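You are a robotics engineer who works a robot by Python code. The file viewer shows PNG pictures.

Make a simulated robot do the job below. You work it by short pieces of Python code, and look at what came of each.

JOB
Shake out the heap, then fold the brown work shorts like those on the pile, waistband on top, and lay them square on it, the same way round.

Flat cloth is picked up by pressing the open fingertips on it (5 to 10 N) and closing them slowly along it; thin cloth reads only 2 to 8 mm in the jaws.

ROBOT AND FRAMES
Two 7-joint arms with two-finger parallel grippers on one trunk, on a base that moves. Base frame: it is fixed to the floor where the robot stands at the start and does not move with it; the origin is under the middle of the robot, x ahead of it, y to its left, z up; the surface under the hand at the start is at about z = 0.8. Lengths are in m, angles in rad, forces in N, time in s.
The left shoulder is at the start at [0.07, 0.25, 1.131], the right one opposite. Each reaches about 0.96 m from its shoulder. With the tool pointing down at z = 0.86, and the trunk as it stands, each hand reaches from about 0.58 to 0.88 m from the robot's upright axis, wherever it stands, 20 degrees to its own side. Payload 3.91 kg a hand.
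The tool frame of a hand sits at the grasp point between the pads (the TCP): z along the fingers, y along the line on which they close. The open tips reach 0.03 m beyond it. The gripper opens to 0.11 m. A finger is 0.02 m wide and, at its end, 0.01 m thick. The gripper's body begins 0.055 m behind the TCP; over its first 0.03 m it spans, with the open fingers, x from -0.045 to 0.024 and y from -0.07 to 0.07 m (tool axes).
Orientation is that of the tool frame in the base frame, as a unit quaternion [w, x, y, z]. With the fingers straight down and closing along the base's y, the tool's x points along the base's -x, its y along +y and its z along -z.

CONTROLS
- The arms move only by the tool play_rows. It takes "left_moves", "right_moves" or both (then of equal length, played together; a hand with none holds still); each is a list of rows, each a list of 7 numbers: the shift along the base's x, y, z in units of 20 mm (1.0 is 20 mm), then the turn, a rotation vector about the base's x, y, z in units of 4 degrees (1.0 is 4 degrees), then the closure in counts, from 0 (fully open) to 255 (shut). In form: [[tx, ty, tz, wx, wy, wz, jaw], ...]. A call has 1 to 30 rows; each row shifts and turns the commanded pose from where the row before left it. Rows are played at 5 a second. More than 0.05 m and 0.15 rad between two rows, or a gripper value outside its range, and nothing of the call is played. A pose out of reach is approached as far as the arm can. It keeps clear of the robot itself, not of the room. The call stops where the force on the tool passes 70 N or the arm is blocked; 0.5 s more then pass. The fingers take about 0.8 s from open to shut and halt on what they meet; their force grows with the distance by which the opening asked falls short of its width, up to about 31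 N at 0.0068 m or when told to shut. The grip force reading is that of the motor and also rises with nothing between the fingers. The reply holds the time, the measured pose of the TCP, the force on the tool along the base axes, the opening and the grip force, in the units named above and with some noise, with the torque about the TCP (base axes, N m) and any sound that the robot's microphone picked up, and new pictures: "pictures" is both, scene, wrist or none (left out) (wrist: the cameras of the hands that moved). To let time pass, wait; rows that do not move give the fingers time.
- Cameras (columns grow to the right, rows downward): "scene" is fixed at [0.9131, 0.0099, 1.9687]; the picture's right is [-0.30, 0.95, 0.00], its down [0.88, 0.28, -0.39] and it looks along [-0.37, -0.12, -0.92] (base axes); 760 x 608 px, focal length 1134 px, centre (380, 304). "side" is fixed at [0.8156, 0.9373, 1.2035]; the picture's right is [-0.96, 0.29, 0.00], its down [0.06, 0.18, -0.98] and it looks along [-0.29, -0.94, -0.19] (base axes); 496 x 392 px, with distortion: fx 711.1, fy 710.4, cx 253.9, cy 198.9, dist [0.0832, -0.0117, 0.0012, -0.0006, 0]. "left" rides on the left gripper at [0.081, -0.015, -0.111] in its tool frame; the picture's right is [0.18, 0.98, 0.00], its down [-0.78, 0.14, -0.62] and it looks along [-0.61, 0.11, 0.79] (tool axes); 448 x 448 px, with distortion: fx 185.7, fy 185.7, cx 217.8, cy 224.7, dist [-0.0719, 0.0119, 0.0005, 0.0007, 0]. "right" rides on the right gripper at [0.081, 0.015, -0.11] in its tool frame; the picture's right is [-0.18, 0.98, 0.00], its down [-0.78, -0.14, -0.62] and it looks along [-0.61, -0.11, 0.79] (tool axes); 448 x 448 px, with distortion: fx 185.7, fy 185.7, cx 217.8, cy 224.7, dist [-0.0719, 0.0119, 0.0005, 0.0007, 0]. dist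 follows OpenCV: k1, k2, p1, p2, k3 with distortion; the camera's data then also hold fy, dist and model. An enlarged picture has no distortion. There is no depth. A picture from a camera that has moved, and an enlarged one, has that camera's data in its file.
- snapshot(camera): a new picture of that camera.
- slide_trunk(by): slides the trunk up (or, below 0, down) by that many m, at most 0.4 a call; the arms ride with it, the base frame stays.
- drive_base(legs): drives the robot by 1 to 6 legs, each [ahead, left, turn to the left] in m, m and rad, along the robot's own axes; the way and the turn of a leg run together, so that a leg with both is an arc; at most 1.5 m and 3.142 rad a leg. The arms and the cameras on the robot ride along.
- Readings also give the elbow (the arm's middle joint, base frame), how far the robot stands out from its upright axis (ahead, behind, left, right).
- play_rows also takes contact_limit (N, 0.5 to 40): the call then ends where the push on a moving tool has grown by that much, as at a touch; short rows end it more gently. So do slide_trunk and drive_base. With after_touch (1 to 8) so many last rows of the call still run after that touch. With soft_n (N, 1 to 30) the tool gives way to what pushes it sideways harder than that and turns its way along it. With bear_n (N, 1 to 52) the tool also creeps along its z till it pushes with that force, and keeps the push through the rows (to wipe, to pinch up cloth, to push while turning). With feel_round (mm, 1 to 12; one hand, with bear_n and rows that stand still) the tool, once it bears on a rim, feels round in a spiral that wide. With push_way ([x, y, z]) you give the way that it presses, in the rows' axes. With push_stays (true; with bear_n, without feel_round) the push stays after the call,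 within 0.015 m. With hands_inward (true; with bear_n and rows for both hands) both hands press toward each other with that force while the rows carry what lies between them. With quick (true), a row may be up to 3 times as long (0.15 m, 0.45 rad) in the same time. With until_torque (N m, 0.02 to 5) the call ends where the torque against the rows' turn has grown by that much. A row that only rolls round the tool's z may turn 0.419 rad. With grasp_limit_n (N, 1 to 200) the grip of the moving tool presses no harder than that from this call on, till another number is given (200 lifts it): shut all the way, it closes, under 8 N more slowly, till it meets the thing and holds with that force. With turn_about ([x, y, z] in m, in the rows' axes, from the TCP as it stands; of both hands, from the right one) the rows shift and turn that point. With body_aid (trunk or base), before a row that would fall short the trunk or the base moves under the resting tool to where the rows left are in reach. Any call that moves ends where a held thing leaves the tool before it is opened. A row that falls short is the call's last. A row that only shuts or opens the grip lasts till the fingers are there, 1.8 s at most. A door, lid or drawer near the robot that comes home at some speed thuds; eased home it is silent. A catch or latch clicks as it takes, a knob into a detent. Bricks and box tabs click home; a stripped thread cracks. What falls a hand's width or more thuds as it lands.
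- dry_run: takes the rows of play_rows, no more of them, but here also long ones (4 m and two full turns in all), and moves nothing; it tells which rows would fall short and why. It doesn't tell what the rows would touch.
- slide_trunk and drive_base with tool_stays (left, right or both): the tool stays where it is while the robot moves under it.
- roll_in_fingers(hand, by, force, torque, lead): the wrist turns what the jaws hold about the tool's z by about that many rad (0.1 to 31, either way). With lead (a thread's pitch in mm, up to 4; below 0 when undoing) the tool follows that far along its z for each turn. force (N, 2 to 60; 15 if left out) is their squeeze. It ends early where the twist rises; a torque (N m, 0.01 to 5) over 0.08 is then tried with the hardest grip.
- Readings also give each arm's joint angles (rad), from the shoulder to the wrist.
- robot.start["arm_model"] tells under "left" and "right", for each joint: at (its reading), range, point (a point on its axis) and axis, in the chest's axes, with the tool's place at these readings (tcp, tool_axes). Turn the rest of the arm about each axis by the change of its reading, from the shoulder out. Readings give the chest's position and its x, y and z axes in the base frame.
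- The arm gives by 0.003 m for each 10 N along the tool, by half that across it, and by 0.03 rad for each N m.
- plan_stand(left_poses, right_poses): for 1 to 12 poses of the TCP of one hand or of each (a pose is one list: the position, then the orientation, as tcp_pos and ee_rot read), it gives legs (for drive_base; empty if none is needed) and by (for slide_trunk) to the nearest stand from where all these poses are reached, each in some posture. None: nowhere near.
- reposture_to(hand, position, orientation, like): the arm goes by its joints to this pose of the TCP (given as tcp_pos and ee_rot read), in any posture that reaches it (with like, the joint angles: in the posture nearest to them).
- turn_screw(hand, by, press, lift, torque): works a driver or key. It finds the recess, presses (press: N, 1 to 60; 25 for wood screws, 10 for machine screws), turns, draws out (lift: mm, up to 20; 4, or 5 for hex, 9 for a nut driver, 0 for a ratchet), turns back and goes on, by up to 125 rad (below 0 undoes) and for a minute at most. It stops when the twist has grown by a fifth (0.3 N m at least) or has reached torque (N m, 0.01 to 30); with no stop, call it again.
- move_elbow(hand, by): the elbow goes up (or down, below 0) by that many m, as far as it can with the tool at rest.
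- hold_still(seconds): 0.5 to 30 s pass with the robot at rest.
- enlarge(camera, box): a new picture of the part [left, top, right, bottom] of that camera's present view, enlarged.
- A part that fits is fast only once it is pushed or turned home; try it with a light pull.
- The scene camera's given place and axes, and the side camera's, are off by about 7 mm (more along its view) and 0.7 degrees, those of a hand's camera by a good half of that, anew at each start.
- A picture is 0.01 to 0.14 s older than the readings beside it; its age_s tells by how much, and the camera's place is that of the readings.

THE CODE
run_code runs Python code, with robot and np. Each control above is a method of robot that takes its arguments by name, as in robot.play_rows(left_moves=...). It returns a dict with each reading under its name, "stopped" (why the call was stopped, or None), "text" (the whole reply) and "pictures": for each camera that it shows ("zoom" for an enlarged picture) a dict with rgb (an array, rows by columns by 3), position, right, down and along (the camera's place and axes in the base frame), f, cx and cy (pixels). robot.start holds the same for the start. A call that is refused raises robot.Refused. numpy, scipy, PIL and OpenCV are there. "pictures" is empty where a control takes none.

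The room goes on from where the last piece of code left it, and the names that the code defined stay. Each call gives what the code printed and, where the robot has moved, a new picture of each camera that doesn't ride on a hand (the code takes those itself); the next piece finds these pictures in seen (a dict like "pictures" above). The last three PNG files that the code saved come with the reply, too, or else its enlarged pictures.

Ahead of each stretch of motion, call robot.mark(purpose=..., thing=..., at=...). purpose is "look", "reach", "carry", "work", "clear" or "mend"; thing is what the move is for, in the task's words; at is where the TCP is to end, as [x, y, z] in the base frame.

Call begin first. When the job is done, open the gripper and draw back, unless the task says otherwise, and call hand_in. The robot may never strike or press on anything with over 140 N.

Request:
begin()

```text
The code runs in /workdir/runs/start0.
t: 0.0
left_tcp_pos: [0.632, 0.1527, 1.1074]
left_ee_rot: [-0.005, -0.002, 1.0, 0.002]
left_wrist_force: [0.0, 0.0, 0.0]
left_torque: [0.0, 0.0, 0.0]
left_opening: 0.11
left_grasp_force: 0.1
left_joint angles: [1.902, 0.548, -1.628, 1.496, 1.848, -1.712, 0.962]
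left_elbow: [0.4031, 0.4409, 1.244]
right_tcp_pos: [0.424, -0.2651, 1.0694]
right_ee_rot: [0.0, -0.002, 1.0, -0.003]
right_wrist_force: [0.0, 0.0, 0.0]
right_torque: [0.0, 0.0, 0.0]
right_opening: 0.11
right_grasp_force: 0.1
right_joint angles: [1.923, 1.082, -1.566, 2.238, -1.248, 1.719, -1.963]
right_elbow: [0.2628, -0.594, 1.2022]
trunk travel left (down, up): [-0.566, 0.374]
robot x, y, heading: [0.0004, 0.003, 0.005]
stands out: [0.69, 0.29, 0.51, 0.67]
chest position: [0.0043, -0.0008, 1.1306]
chest axes: [[1.0, 0.0, -0.0038], [0.0, 1.0, 0.0006], [0.0038, -0.0006, 1.0]]
at 0 s; pictures: scene, side
```

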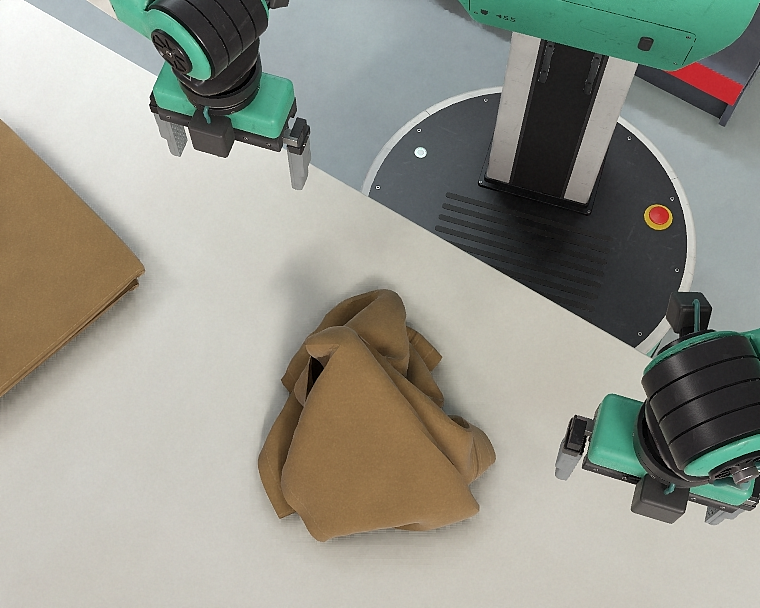

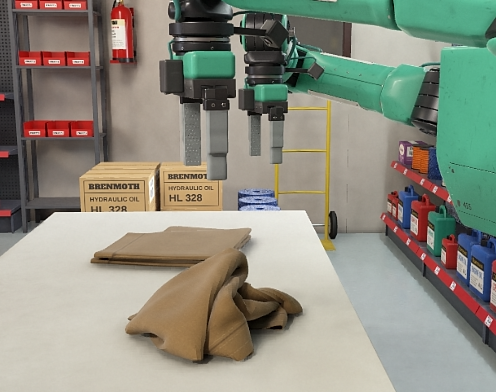

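```python
from PIL import Image
import cv2, json
print(robot.start.keys())
def save(p,name,scale=1):
    im=Image.fromarray(np.asarray(p['rgb']).astype('uint8'))
    if scale!=1: im=im.resize((int(im.width*scale),int(im.height*scale)),Image.LANCZOS)
    im.save(name)
r=robot.enlarge(camera='side',box=[70,200,320,380])
print(r.keys(), r['pictures'].keys())
save(r['pictures']['zoom'],'a.png')
r=robot.snapshot(camera='right'); pr=r['pictures']['right']; save(pr,'b.png',2)
print({k:v for k,v in pr.items() if k!='rgb'})
r=robot.snapshot(camera='left'); pl=r['pictures']['left']; save(pl,'c.png',2)
print({k:v for k,v in pl.items() if k!='rgb'})
```

```text
dict_keys(['stopped', 'text', 't', 'left_tcp_pos', 'left_ee_rot', 'left_wrist_force', 'left_torque', 'left_opening', 'left_grasp_force', 'left_joint angles', 'left_elbow', 'right_tcp_pos', 'right_ee_rot', 'right_wrist_force', 'right_torque', 'right_opening', 'right_grasp_force', 'right_joint angles', 'right_elbow', 'trunk travel left (down, up)', 'robot x, y, heading', 'stands out', 'chest position', 'chest axes', 'pictures', 'arm_model'])
dict_keys(['stopped', 'text', '1.99 times; it has an f, cx and cy of its own', 'pictures']) dict_keys(['zoom'])
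{'position': array([ 0.3414, -0.2513,  1.1799]), 'right': array([ 0.1755,  0.9844, -0.0068]), 'down': array([ 0.7754, -0.1341,  0.6171]), 'along': array([ 0.6065, -0.1135, -0.7869]), 'f': 185.7, 'cx': 217.8, 'cy': 224.7, 'fy': 185.7, 'dist': array([-0.0719,  0.0119,  0.0005,  0.0007,  0.    ]), 'model': 'radial', 'age_s': 0.032}
{'position': array([0.5511, 0.1376, 1.2188]), 'right': array([-0.1809,  0.9835,  0.0044]), 'down': array([0.7807, 0.1408, 0.6089]), 'along': array([ 0.5982,  0.1136, -0.7933]), 'f': 185.7, 'cx': 217.8, 'cy': 224.7, 'fy': 185.7, 'dist': array([-0.0719,  0.0119,  0.0005,  0.0007,  0.    ]), 'model': 'radial', 'age_s': 0.035}
at 0 s; pictures: a.png, b.png, c.png
```

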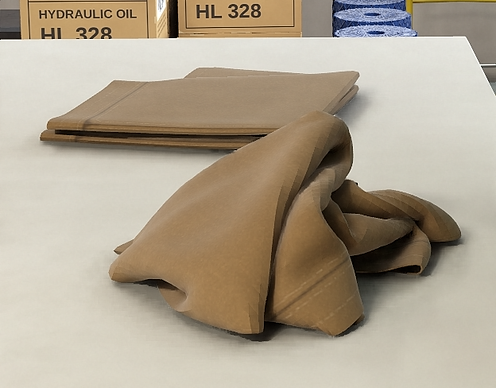

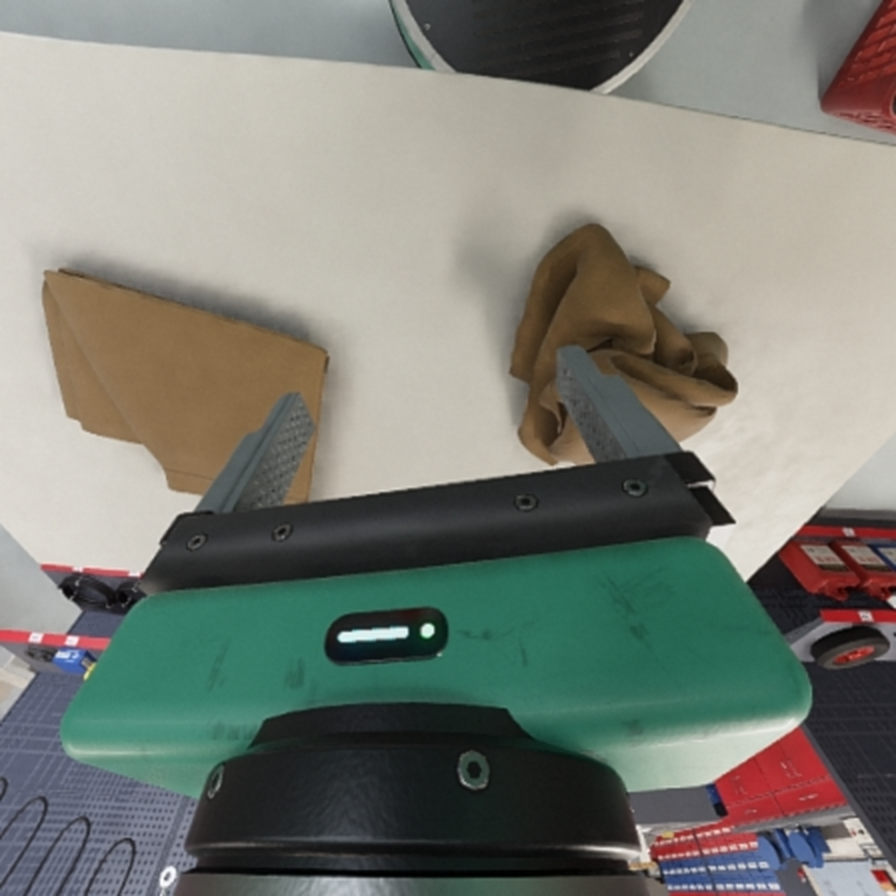

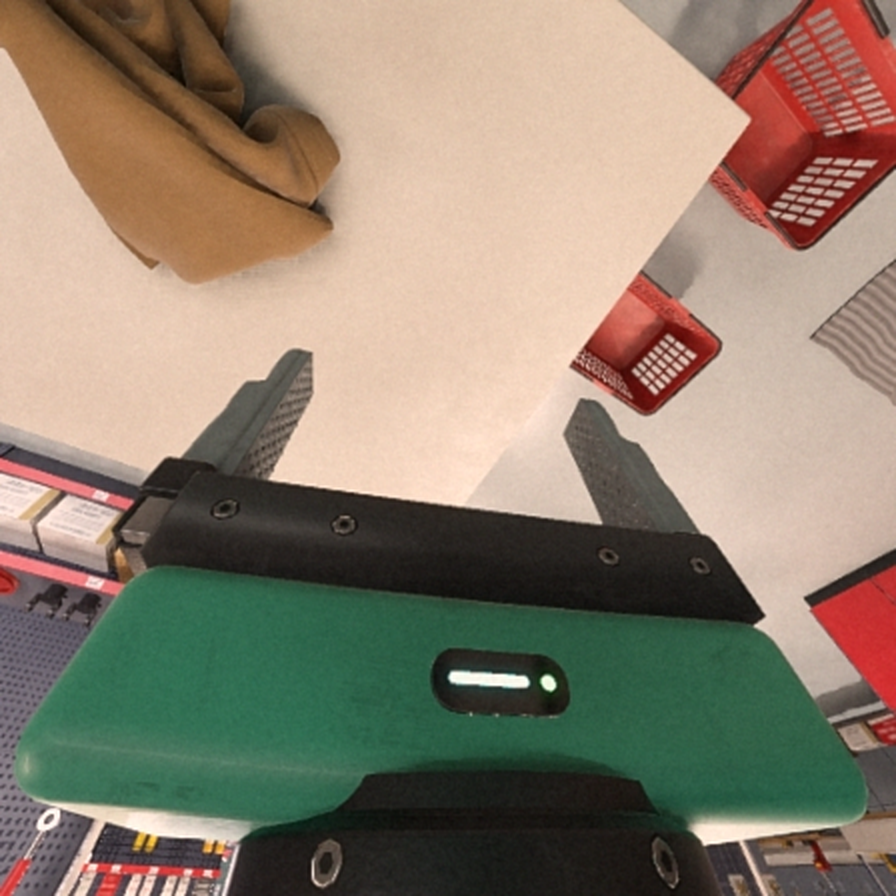

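```python
def undist_xy(p,u,v):
    pts=np.array([[[u,v]]],float)
    K=np.array([[p['f'],0,p['cx']],[0,p.get('fy',p['f']),p['cy']],[0,0,1.]])
    d=np.array(p.get('dist',np.zeros(5)),float)
    o=cv2.undistortPointsIter(pts,K,d,None,None,(3,100,1e-9))
    return o[0,0]
def ray(p,u,v):
    x,y=undist_xy(p,u,v)
    d=np.array(p['along'])+x*np.array(p['right'])+y*np.array(p['down'])
    return np.array(p['position'],float),d/np.linalg.norm(d)
def onz(p,u,v,z=0.8):
    o,d=ray(p,u,v); return o+d*(z-o[2])/d[2]
def proj(p,P):
    P=np.asarray(P,float); q=P-np.array(p['position'])
    x=q@np.array(p['right']); y=q@np.array(p['down']); z=q@np.array(p['along'])
    z=np.where(z>1e-3,z,np.nan)
    x=x/z;y=y/z
    k1,k2,p1,p2,k3=p.get('dist',np.zeros(5))
    r2=x*x+y*y; s=1+k1*r2+k2*r2**2+k3*r2**3
    xd=x*s+2*p1*x*y+p2*(r2+2*x*x); yd=y*s+p1*(r2+2*y*y)+2*p2*x*y
    return np.stack([p['f']*xd+p['cx'],p.get('fy',p['f'])*yd+p['cy']],-1)
def tri(*rs):
    A=np.zeros((3,3));b=np.zeros(3)
    for o,d in rs:
        M=np.eye(3)-np.outer(d,d);A+=M;b+=M@o
    P=np.linalg.solve(A,b)
    return P,[float(np.linalg.norm((np.eye(3)-np.outer(d,d))@(P-o))) for o,d in rs]
def ortho(p,x0,x1,y0,y1,z=0.8,s=1000,name=None,grid=0.1,gain=1.0):
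    # picture: up = +x, left = +y
    xs=np.arange(x1,x0,-1/s); ys=np.arange(y1,y0,-1/s)
    X,Y=np.meshgrid(xs,ys,indexing='ij')
    uv=proj(p,np.stack([X,Y,np.full_like(X,z)],-1))
    uv=np.nan_to_num(uv,nan=-10).astype('float32')
    im=cv2.remap(np.asarray(p['rgb']).astype('uint8'),uv[...,0],uv[...,1],cv2.INTER_CUBIC)
    im=np.clip(im.astype(float)*gain,0,255).astype('uint8').copy()
    if grid:
        ov=im.copy()
        for x in np.arange(np.ceil(x0/grid)*grid,x1,grid):
            r=int(round((x1-x)*s)); cv2.line(ov,(0,r),(im.shape[1],r),(0,0,255),1); cv2.putText(im,'%.2f'%x,(2,r-2),0,0.45,(255,0,0),1);cv2.putText(ov,'%.2f'%x,(2,r-2),0,0.45,(255,0,0),1)
        for y in np.arange(np.ceil(y0/grid)*grid,y1,grid):
            c=int(round((y1-y)*s)); cv2.line(ov,(c,0),(c,im.shape[0]),(0,0,255),1); cv2.putText(im,'%.2f'%y,(c+2,12),0,0.45,(255,0,0),1);cv2.putText(ov,'%.2f'%y,(c+2,12),0,0.45,(255,0,0),1)
        im=cv2.addWeighted(im,0.75,ov,0.25,0)
    if name: Image.fromarray(im).save(name)
    return im
sc=robot.start['pictures']['scene']; sd=robot.start['pictures']['side']
ortho(sc,0.0,1.1,-0.9,0.6,s=700,name='a.png')
ortho(pr,0.1,1.2,-1.1,0.6,s=700,name='b.png')
r=robot.enlarge(camera='right',box=[10,120,180,270]); zp0=r['pictures']['zoom']; save(zp0,'c.png',2)
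```

```text
at 0 s; pictures: a.png, b.png, c.png
```

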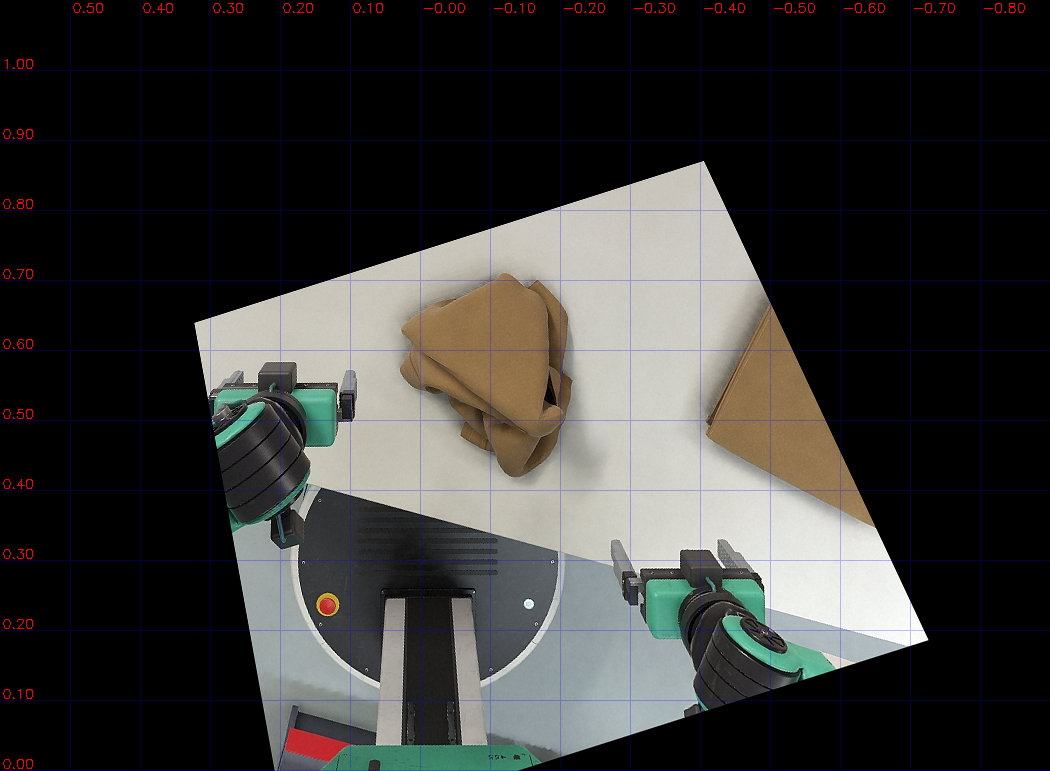

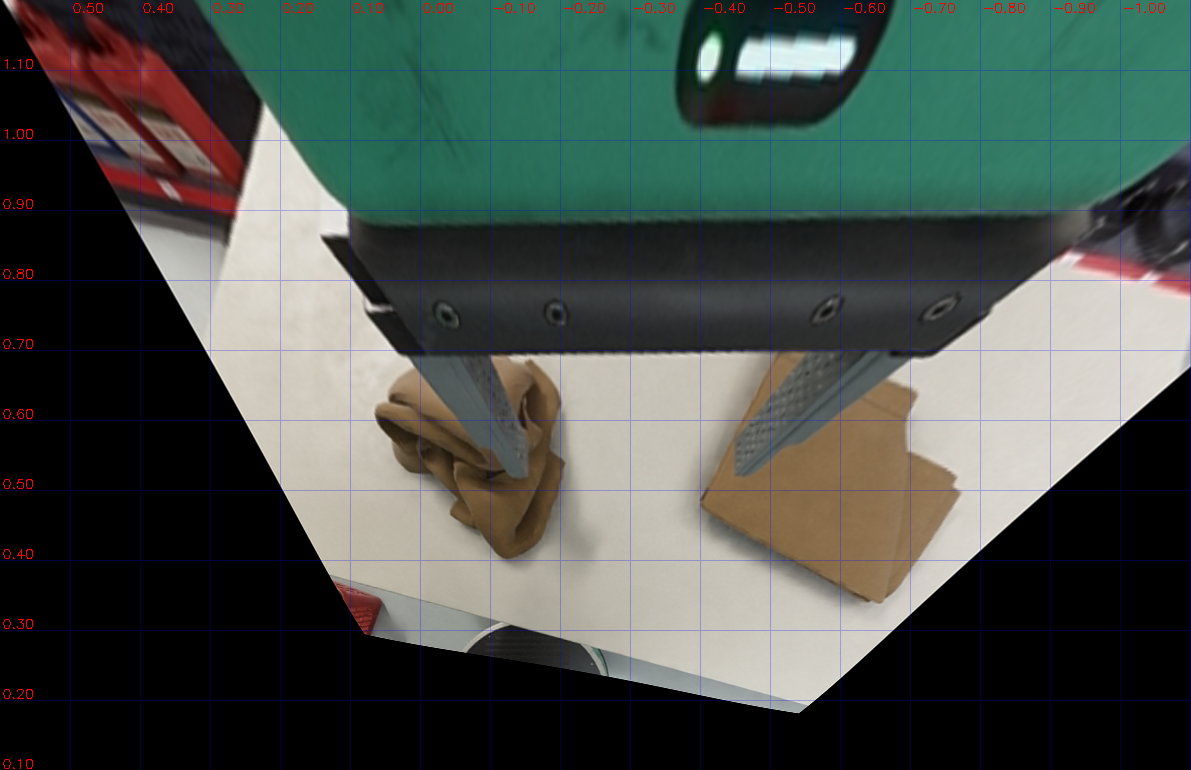

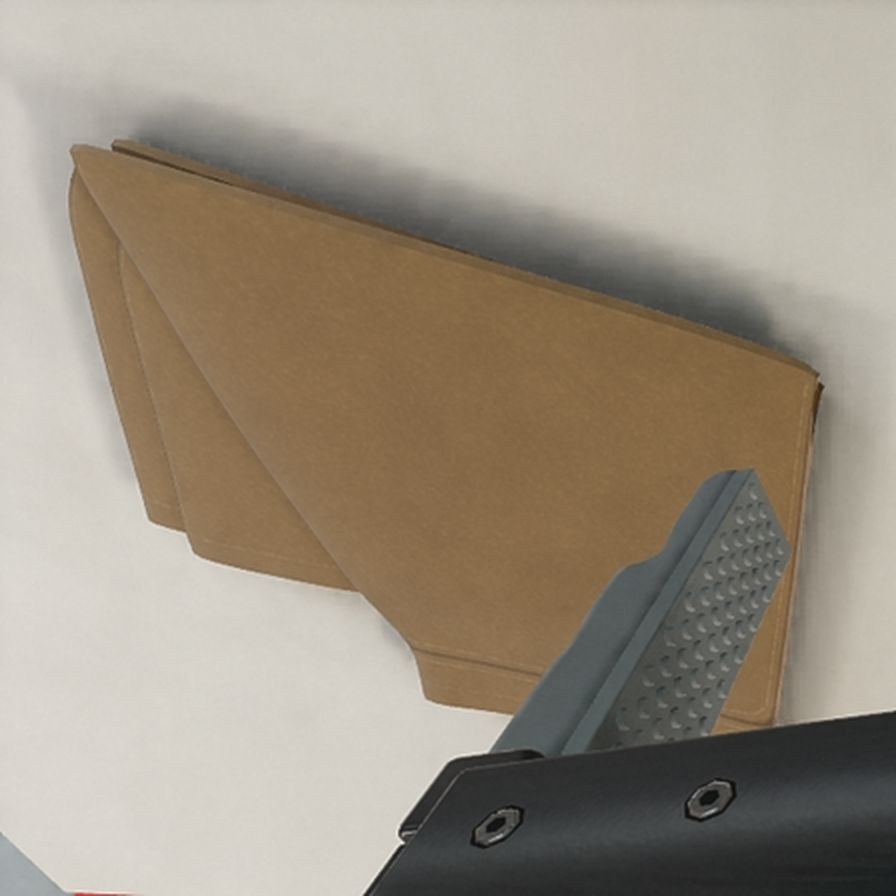

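```python
r=robot.enlarge(camera='side',box=[85,215,175,285]); z1=r['pictures']['zoom']; save(z1,'a.png',2)
r=robot.enlarge(camera='side',box=[170,210,260,280]); z2=r['pictures']['zoom']; save(z2,'b.png',2)
r=robot.enlarge(camera='scene',box=[0,230,170,400]); z3=r['pictures']['zoom']; save(z3,'c.png',1.4)
print({k:v for k,v in z3.items() if k!='rgb'}, z3['rgb'].shape)
```

```text
{'position': array([0.9131, 0.0099, 1.9687]), 'right': array([-0.303,  0.953,  0.   ]), 'down': array([ 0.8769,  0.2788, -0.3916]), 'along': array([-0.3732, -0.1187, -0.9201]), 'f': 4057.7, 'cx': 1359.1, 'cy': 264.7, 'age_s': 0.071} (608, 760, 3)
at 0 s; pictures: a.png, b.png, c.png
```

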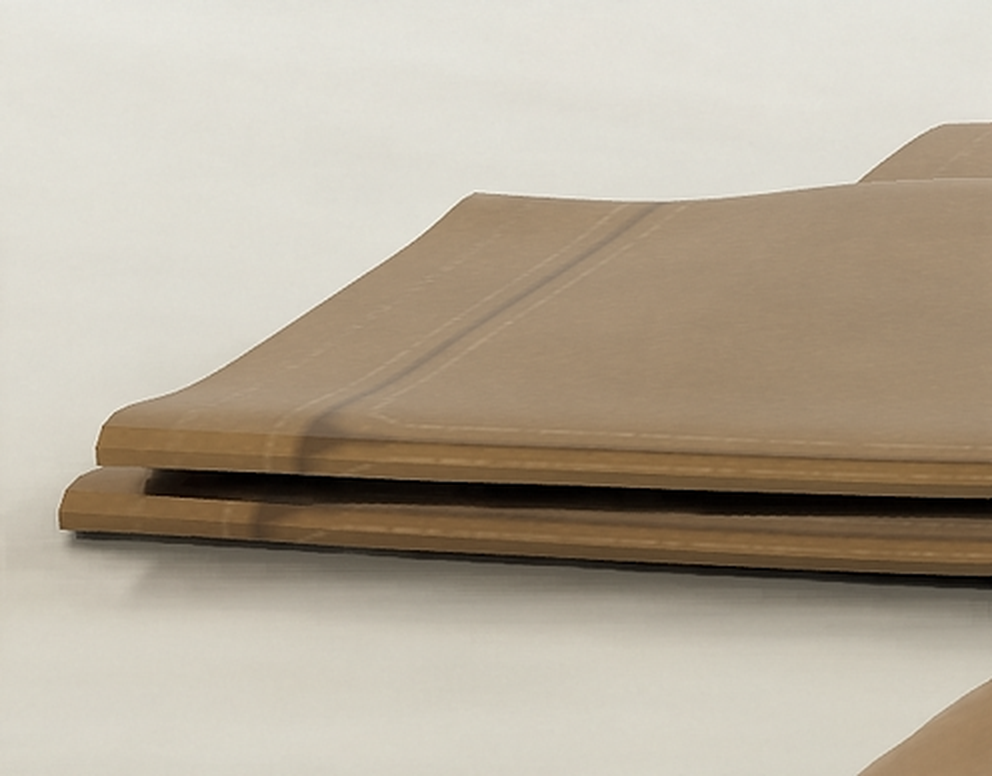

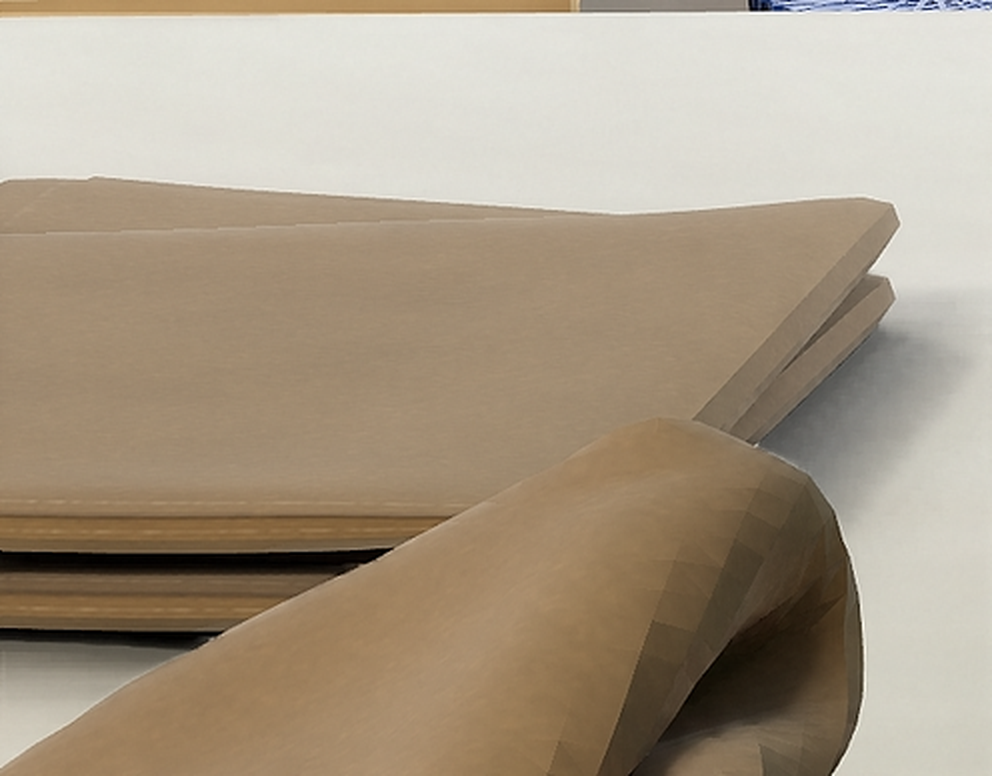

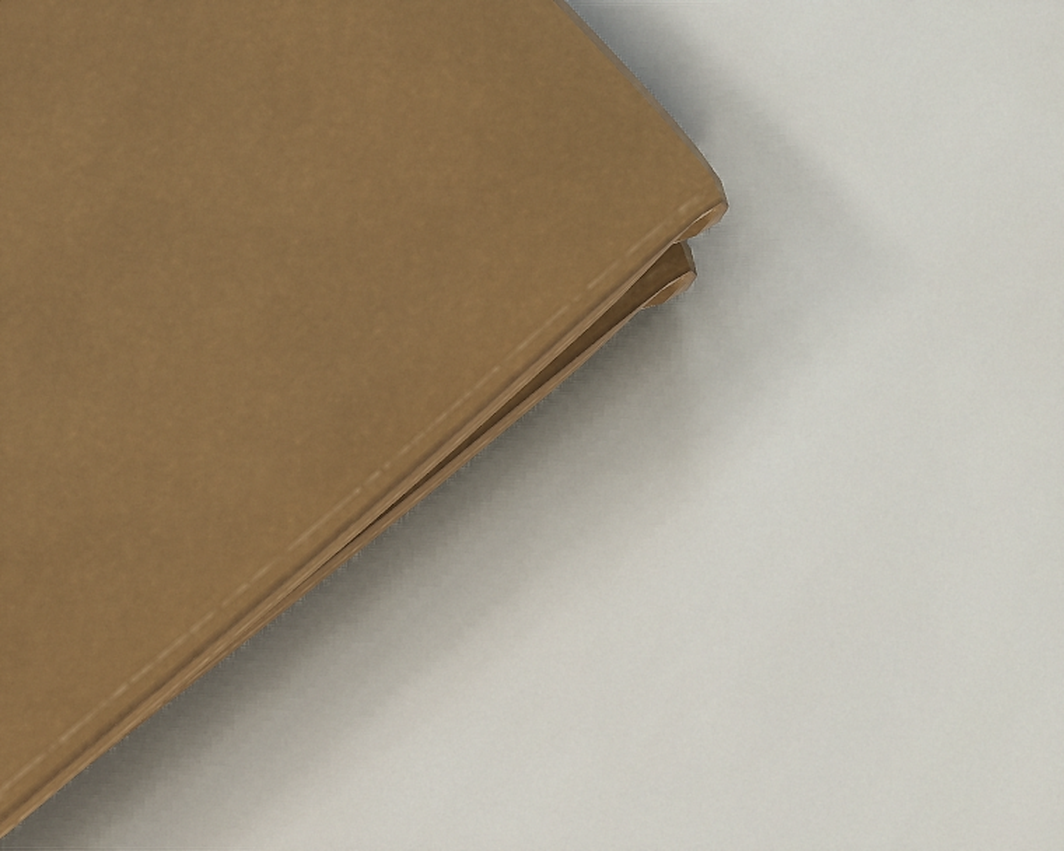

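```python
r=robot.enlarge(camera='scene',box=[240,275,520,555]); zh=r['pictures']['zoom']; save(zh,'a.png',1.5)
r=robot.enlarge(camera='side',box=[115,240,315,375]); zs=r['pictures']['zoom']; save(zs,'b.png',2.2)
r=robot.enlarge(camera='right',box=[245,100,385,240]); zr=r['pictures']['zoom']; save(zr,'c.png',2)
```

```text
at 0 s; pictures: a.png, b.png, c.png
```

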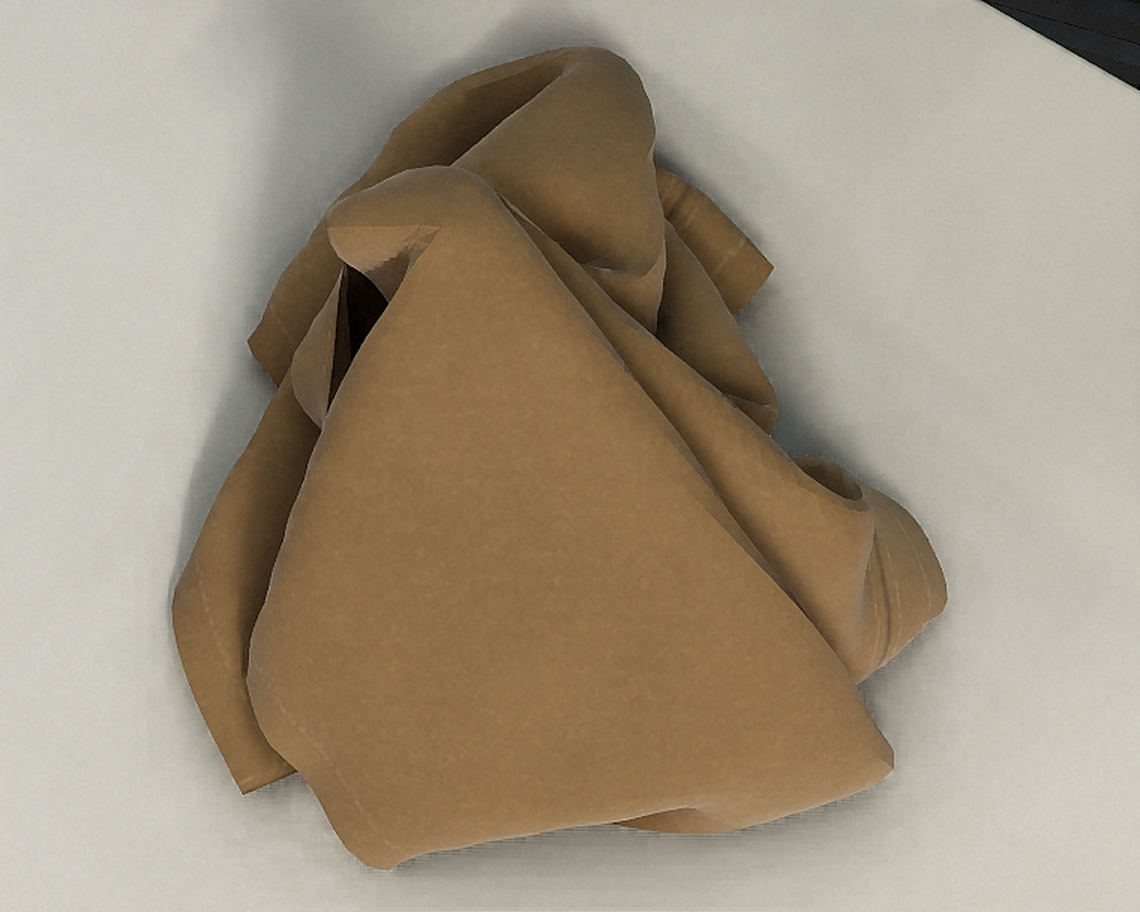

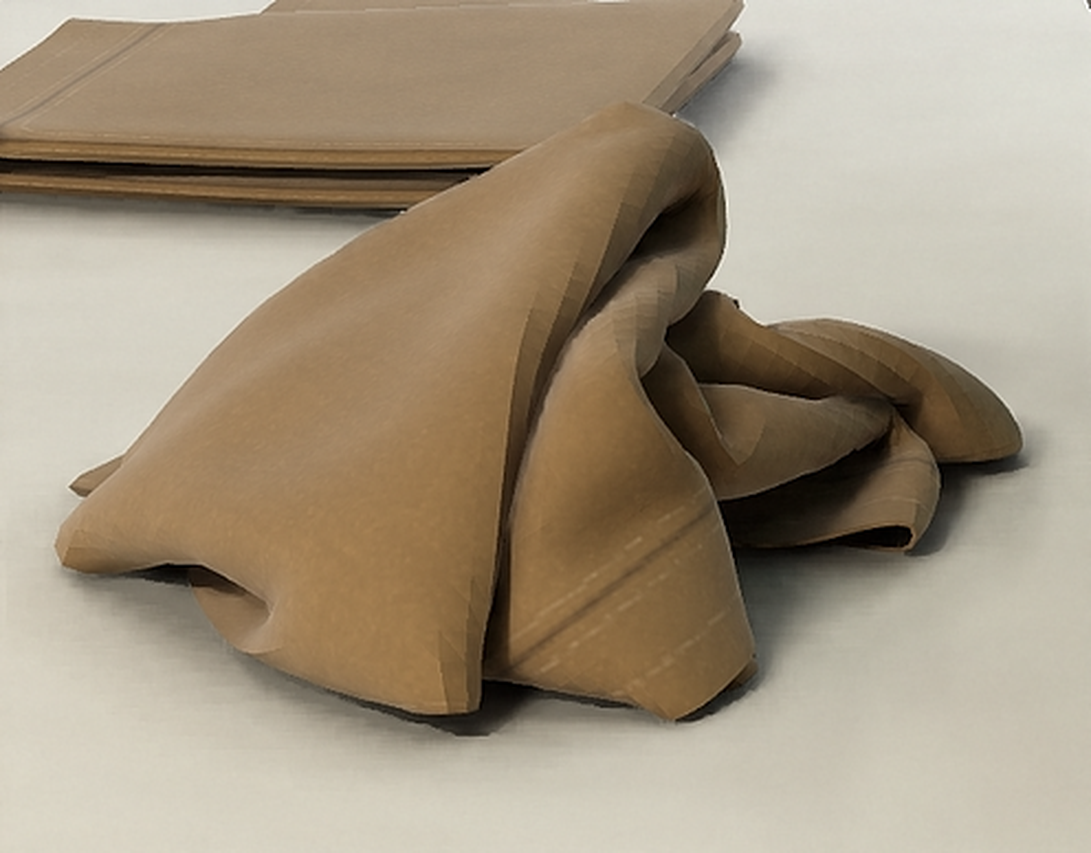

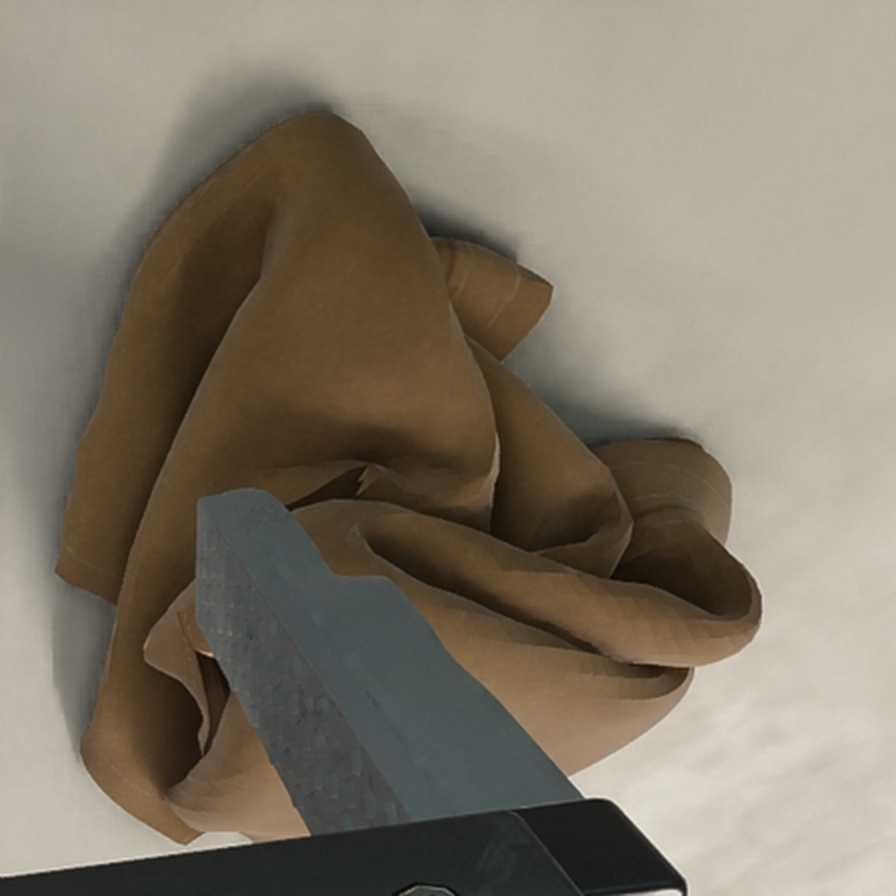

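```python
ortho(zp0,0.28,0.8,-0.85,-0.33,z=0.825,s=1700,name='a.png',grid=0.05)
r=robot.enlarge(camera='left',box=[0,0,180,160]); zl=r['pictures']['zoom']; save(zl,'b.png',2)
print(robot.start['arm_model'])
```

```text
{'left': {'at': [1.90311, 0.54768, -1.62822, 1.49627, 1.84883, -1.71234, 0.9622], 'range': [[-1.15192, 2.96706], [-0.40143, 2.56563], [-2.56563, 2.56563], [0.03491, 2.51327], [-2.86234, 2.86234], [-2.00713, 2.00713], [-3.00197, 3.00197]], 'point': [[0.0657, 0.1751, 0.0005], [0.0657, 0.2507, 0.0004], [0.1624, 0.3132, 0.0342], [0.3983, 0.442, 0.1153], [0.4809, 0.3577, 0.1371], [0.6239, 0.1536, 0.1719], [0.6238, 0.1537, 0.1169]], 'axis': [[0.0, -1.0, 0.0006], [-0.3298, 0.0006, 0.9441], [-0.8059, -0.5209, -0.2812], [0.301, 0.0485, -0.9524], [-0.5684, 0.811, -0.1384], [-0.8189, -0.5739, 0.0001], [0.0017, -0.0022, 1.0]], 'slides': [False, False, False, False, False, False, False], 'tcp': [0.6236, 0.154, -0.0181], 'tool_axes': [[-1.0, -0.0027, 0.0017], [-0.0026, 1.0, 0.0022], [-0.0017, 0.0022, -1.0]]}, 'right': {'at': [1.92405, 1.08176, -1.56504, 2.23838, -1.24791, 1.71967, -1.96402], 'range': [[-1.15192, 2.96706], [-0.40143, 2.56563], [-2.56563, 2.56563], [0.03491, 2.51327], [-2.86234, 2.86234], [-2.00713, 2.00713], [-3.00197, 3.00197]], 'point': [[0.0657, -0.1737, 0.0007], [0.0657, -0.2493, 0.0007], [0.1186, -0.3552, 0.0205], [0.2583, -0.593, 0.0729], [0.3199, -0.4926, 0.0965], [0.4143, -0.2623, 0.1328], [0.4148, -0.2627, 0.0778]], 'axis': [[0.0, -1.0, 0.0006], [0.3496, -0.0006, -0.9369], [0.4402, -0.8827, 0.1648], [-0.3543, -0.0021, 0.9351], [0.3754, 0.9155, 0.1443], [-0.9246, 0.3808, -0.0102], [0.0079, -0.0077, -0.9999]], 'slides': [False, False, False, False, False, False, False], 'tcp': [0.4159, -0.2637, -0.0572], 'tool_axes': [[-1.0, -0.0026, -0.0079], [-0.0026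, 1.0, -0.0077], [0.0079, -0.0077, -0.9999]]}}
at 0 s; pictures: a.png, b.png
```

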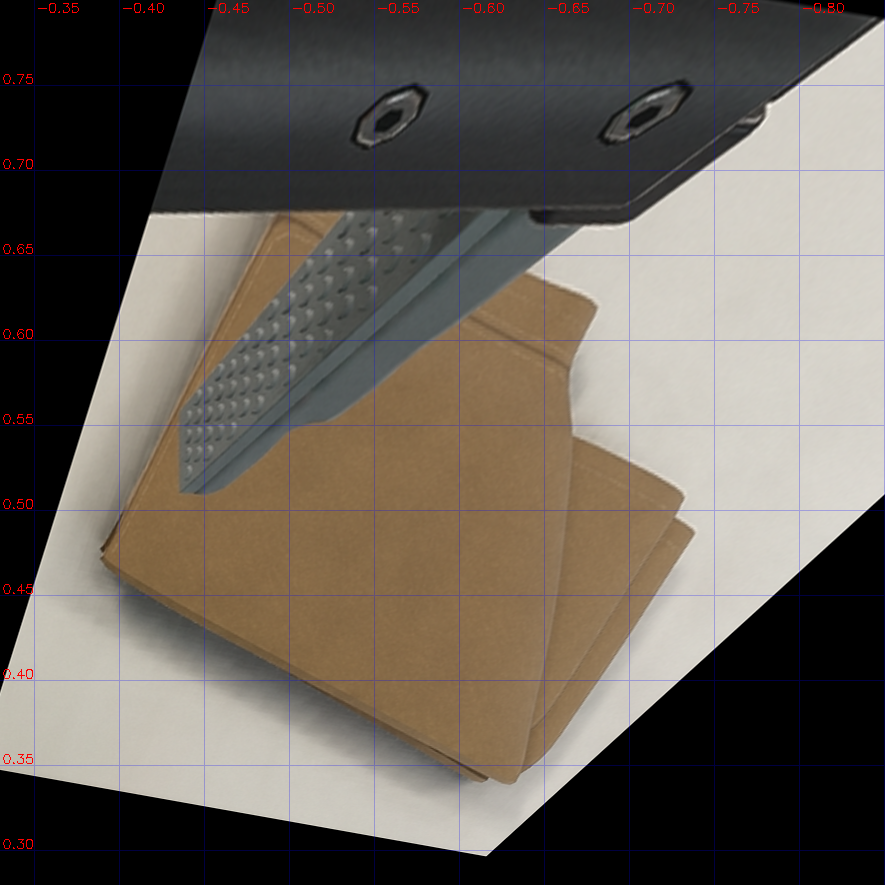

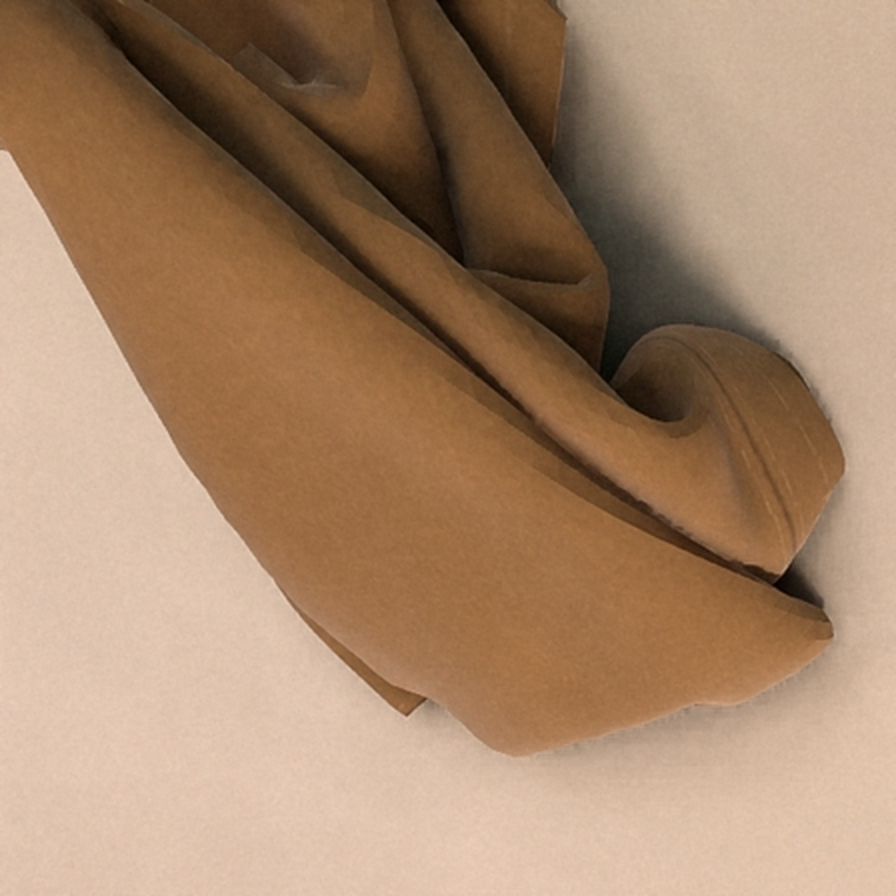

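```python
r=robot.enlarge(camera='side',box=[230,285,310,350]); zs1=r['pictures']['zoom']; save(zs1,'a.png',2.2)
r=robot.enlarge(camera='side',box=[185,305,265,370]); zs2=r['pictures']['zoom']; save(zs2,'b.png',2.2)
r=robot.enlarge(camera='scene',box=[385,310,515,490]); zh1=r['pictures']['zoom']; save(zh1,'c.png',1.5)
print('table corner near-left',onz(pl,375,60))
print('left edge',onz(pl,234,250),onz(pl,300,160), 'near edge',onz(pl,312,1))
print('far edge',onz(pl,1,210),onz(pl,72,235))
print('side far corners',onz(sd,305,210),onz(sd,54,212),onz(sd,1,258),onz(sd,394,390))
print('near edge scene',onz(sc,32,1),onz(sc,365,197),onz(sc,650,355))
```

```text
table corner near-left [0.45044911 0.40712545 0.8       ]
left edge [0.95756353 0.26665124 0.8       ] [0.64994891 0.34875895 0.8       ] near edge [0.40809676 0.2621008  0.8       ]
far edge [ 0.92528941 -0.43195558  0.8       ] [ 0.98648926 -0.24000782  0.8       ]
side far corners [ 0.11575184 -0.85378177  0.8       ] [ 0.77378183 -1.03111098  0.8       ] [ 0.89178918 -0.59036041  0.8       ] [0.40414743 0.19472792 0.8       ]
near edge scene [ 0.17583757 -0.6858458   0.8       ] [ 0.31509985 -0.19864678  0.8       ] [0.4072207  0.16025606 0.8       ]
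at 0 s; pictures: a.png, b.png, c.png
```

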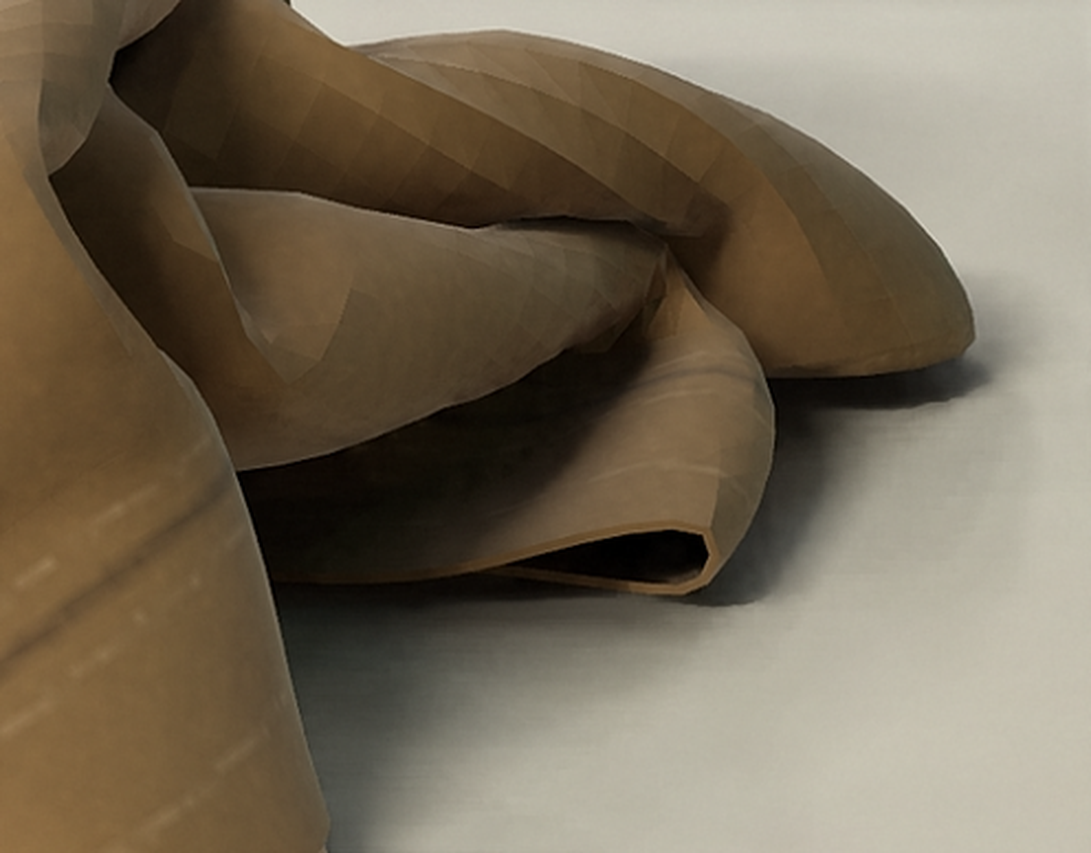

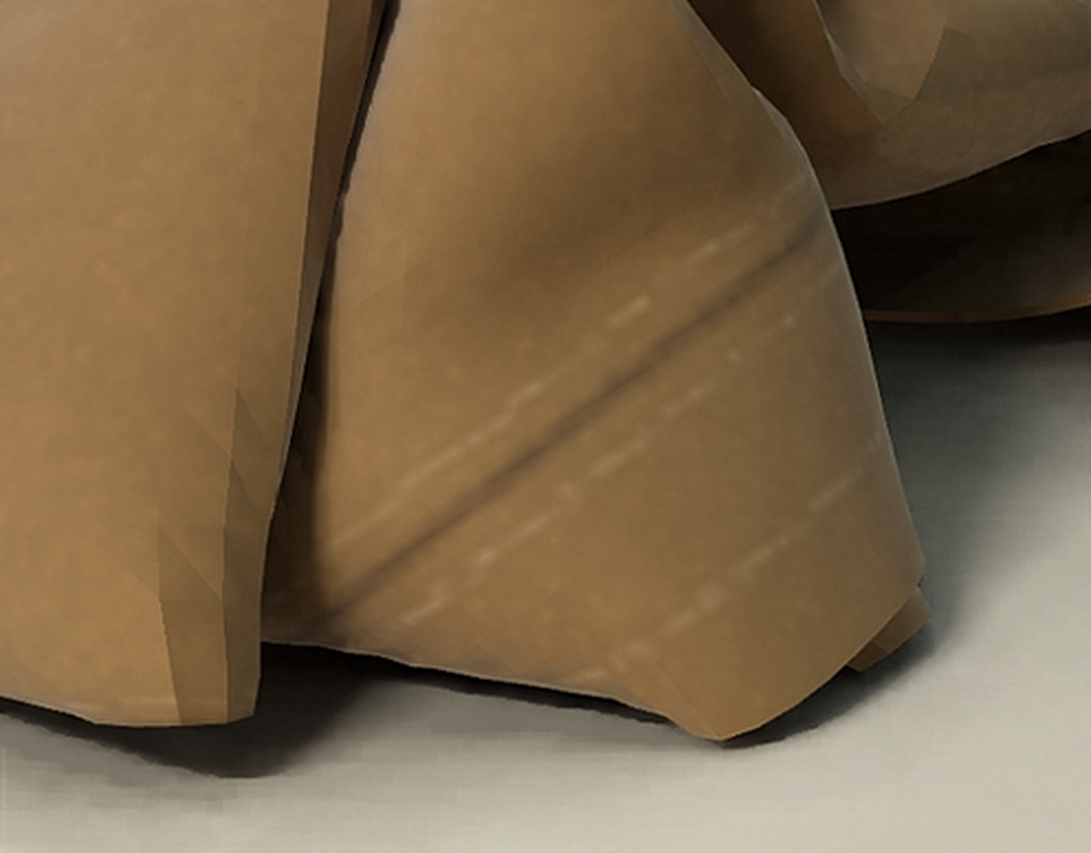

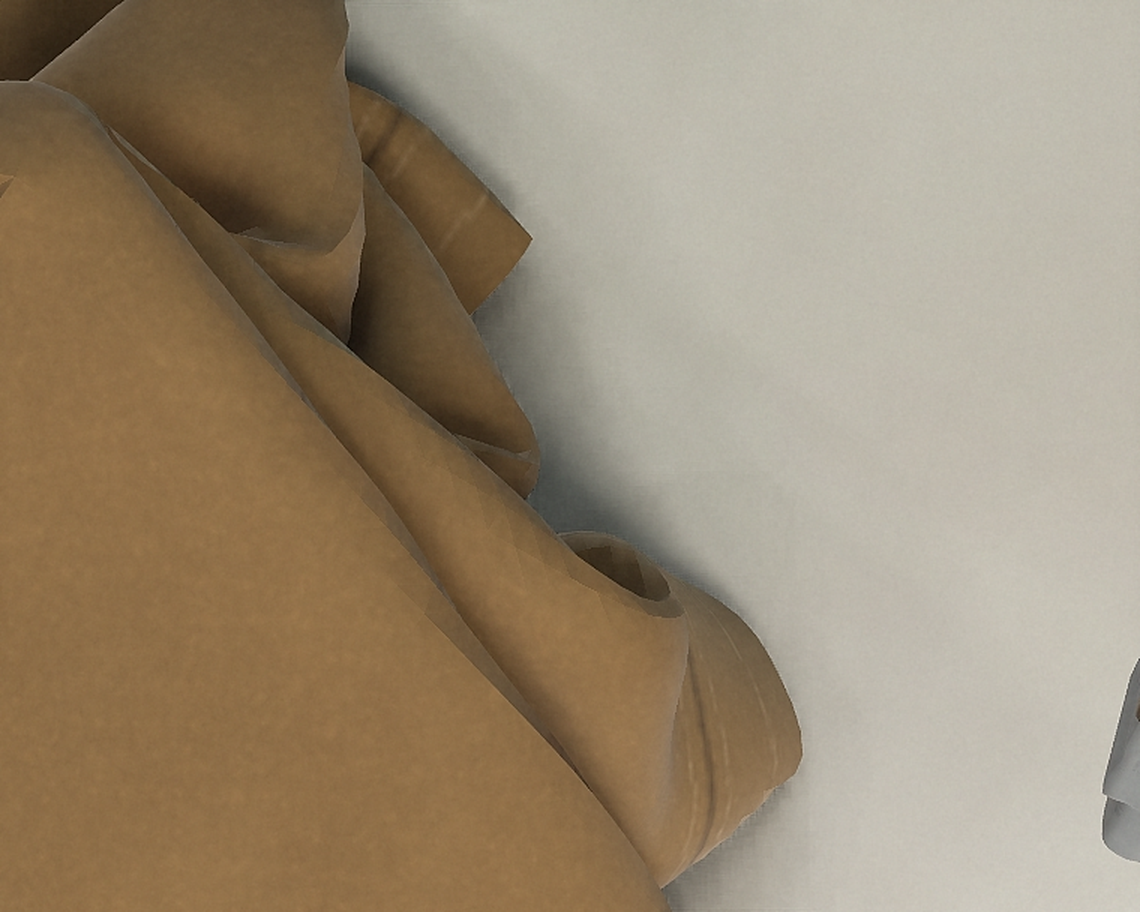

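```python
import time
from scipy.spatial.transform import Rotation as Rot, Slerp
from scipy.optimize import least_squares
AM=robot.start['arm_model']
def q2R(q): return Rot.from_quat([q[1],q[2],q[3],q[0]]).as_matrix()
def R2q(R):
    q=Rot.from_matrix(R).as_quat(); return [float(q[3]),float(q[0]),float(q[1]),float(q[2])]
def fk(h,q,full=False):
    m=AM[h]; R=np.eye(3); t=np.zeros(3); pts=[]; axs=[]
    for i in range(7):
        a=np.array(m['axis'][i]); a=a/np.linalg.norm(a); p=np.array(m['point'][i])
        pts.append(R@p+t); axs.append(R@a)
        Ri=Rot.from_rotvec(a*(q[i]-m['at'][i])).as_matrix()
        t=R@(p-Ri@p)+t; R=R@Ri
    P=R@np.array(m['tcp'])+t; T=R@np.array(m['tool_axes']).T
    return (P,T,np.array(pts),np.array(axs)) if full else (P,T)
S=robot.start
def chest(S): return np.array(S['chest position']),np.array(S['chest axes']).T
for h in ('left','right'):
    c,C=chest(S); P,T=fk(h,S[h+'_joint angles']); print(h,c+C@P,S[h+'_tcp_pos'],np.round(C@T,3),np.round(q2R(S[h+'_ee_rot']),3))
# triangulate
def T2(a,ua,sa,b,ub,sb): return tri(ray(a,ua[0]/sa,ua[1]/sa),ray(b,ub[0]/sb,ub[1]/sb))
print('A corner sc/side',T2(zh1,(532,238),1.5,zs1,(712,545),2.2))
print('A corner sc/right',T2(zh1,(532,238),1.5,zr,(552,288),2))
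print('A corner side/right',T2(zs1,(712,545),2.2,zr,(552,288),2))
print('A corner left/right',T2(zl,(566,18),2,zr,(552,288),2))
print('B corner sc/side',T2(zh1,(801,760),1.5,zs2,(722,740),2.2))
print('B corner sc/left',T2(zh1,(801,760),1.5,zl,(845,465),2))
print('B corner side/left',T2(zs2,(722,740),2.2,zl,(845,465),2))
print('C corner sc/side',T2(zh,(893,765),1.5,zs,(470,712),2.2))
print('C corner sc/left',T2(zh,(893,765),1.5,zl,(833,630),2))
print('hem corner sc/left',T2(zh,(243,793),1.5,zl,(408,715),2))
print('hem corner sc/right',T2(zh,(243,793),1.5,zr,(187,843),2))
print('hem2 corner sc/right',T2(zh,(248,342),1.5,zr,(56,573),2))
for h,ys in (('left',1),('right',1)):
    for sgn in (1,-1):
        P=np.array(S[h+'_tcp_pos'])+q2R(S[h+'_ee_rot'])@np.array([0,sgn*0.06,0.03])
        print(h,sgn,proj(sc,P),proj(sd,P))
```

```text
left [0.62807449 0.15342352 1.10971976] [0.632, 0.1527, 1.1074] [[-1.    -0.003 -0.006]
 [-0.003  1.     0.003]
 [ 0.006  0.003 -1.   ]] [[-1.    -0.004 -0.01 ]
 [-0.004  1.     0.004]
 [ 0.01   0.004 -1.   ]]
right [ 0.42004542 -0.26454665  1.07104535] [0.424, -0.2651, 1.0694] [[-1.    -0.001  0.003]
 [-0.001  1.    -0.007]
 [-0.003 -0.007 -1.   ]] [[-1.    -0.004  0.   ]
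 [-0.004  1.    -0.006]
 [ 0.    -0.006 -1.   ]]
A corner sc/side (array([ 0.46933458, -0.0554357 ,  0.7948345 ]), [0.006941515073403014, 0.0069415150734029995])
A corner sc/right (array([ 0.47208337, -0.04950846,  0.80064305]), [0.009327650189092294, 0.00932765018909234])
A corner side/right (array([ 0.46667719, -0.04237744,  0.80184757]), [0.00039682782463148467, 0.0003968278246313288])
A corner left/right (array([ 0.46178942, -0.03976226,  0.80189626]), [0.005148716528695191, 0.005148716528695175])
B corner sc/side (array([0.56390031, 0.03093395, 0.78701845]), [0.005092345811916684, 0.0050923458119167255])
B corner sc/left (array([0.55074529, 0.03291977, 0.71933664]), [0.002004827570888377, 0.002004827570888364])
B corner side/left (array([0.55753922, 0.04826459, 0.79484934]), [0.006007942706456784, 0.006007942706456784])
C corner sc/side (array([0.61976496, 0.02882455, 0.79479996]), [0.00821365103059488, 0.008213651030594614])
C corner sc/left (array([0.61668427, 0.03142055, 0.74040275]), [0.003185113850768431, 0.0031851138507685305])
hem corner sc/left (array([ 0.69285119, -0.17346705,  0.76106657]), [0.001076682320595131, 0.0010766823205949697])
hem corner sc/right (array([ 0.69706034, -0.15979581,  0.79490688]), [0.00825072042836183, 0.008250720428361984])
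hem2 corner sc/right (array([ 0.55092172, -0.21129336,  0.78732035]), [0.007754630549890655, 0.00775463054989059])
left 1 [730.99507322 503.65558299] [218.55239195 181.32586281]
left -1 [583.5214238  459.78075996] [193.78026671 166.13930493]
right 1 [319.41246889 170.61777253] [275.88433135 158.81876457]
right -1 [199.54468161 137.180973  ] [254.84810116 150.15700522]
at 0 s; pictures: none, as the robot has not moved
```

```python
def mark_pts(p,pts,name,scale=1.5,lines=()):
    im=np.asarray(p['rgb']).astype('uint8'); im=cv2.resize(im,None,fx=scale,fy=scale,interpolation=cv2.INTER_CUBIC)
    for P in pts:
        uv=(proj(p,P)+0.5)*scale-0.5
        if np.all(np.isfinite(uv)) and np.all(np.abs(uv)<1e4): cv2.circle(im,(int(round(uv[0])),int(round(uv[1]))),3,(255,0,0),-1)
    for L in lines:
        uv=(proj(p,np.array(L))+0.5)*scale-0.5
        if np.all(np.isfinite(uv)): cv2.polylines(im,[np.round(uv).astype('int32')],False,(0,0,255),1,cv2.LINE_AA)
    if name: Image.fromarray(im).save(name)
    return im
def tipcorners(S,h):
    P=np.array(S[h+'_tcp_pos']);R=q2R(S[h+'_ee_rot']);o=S[h+'_opening']/2
    return [P+R@np.array([x,s*(o+t),0.03]) for s in (1,-1) for t in (0,0.01) for x in (-0.01,0.01)]
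tc=tipcorners(S,'left')+tipcorners(S,'right')
r=robot.enlarge(camera='scene',box=[140,80,340,210]); c1=r['pictures']['zoom']; mark_pts(c1,tc,'a.png')
r=robot.enlarge(camera='scene',box=[540,400,760,560]); c2=r['pictures']['zoom']; mark_pts(c2,tc,'b.png')
r=robot.enlarge(camera='side',box=[170,100,300,195]); c3=r['pictures']['zoom']; mark_pts(c3,tc,'c.png',2.2)
```

```text
at 0 s; pictures: a.png, b.png, c.png
```

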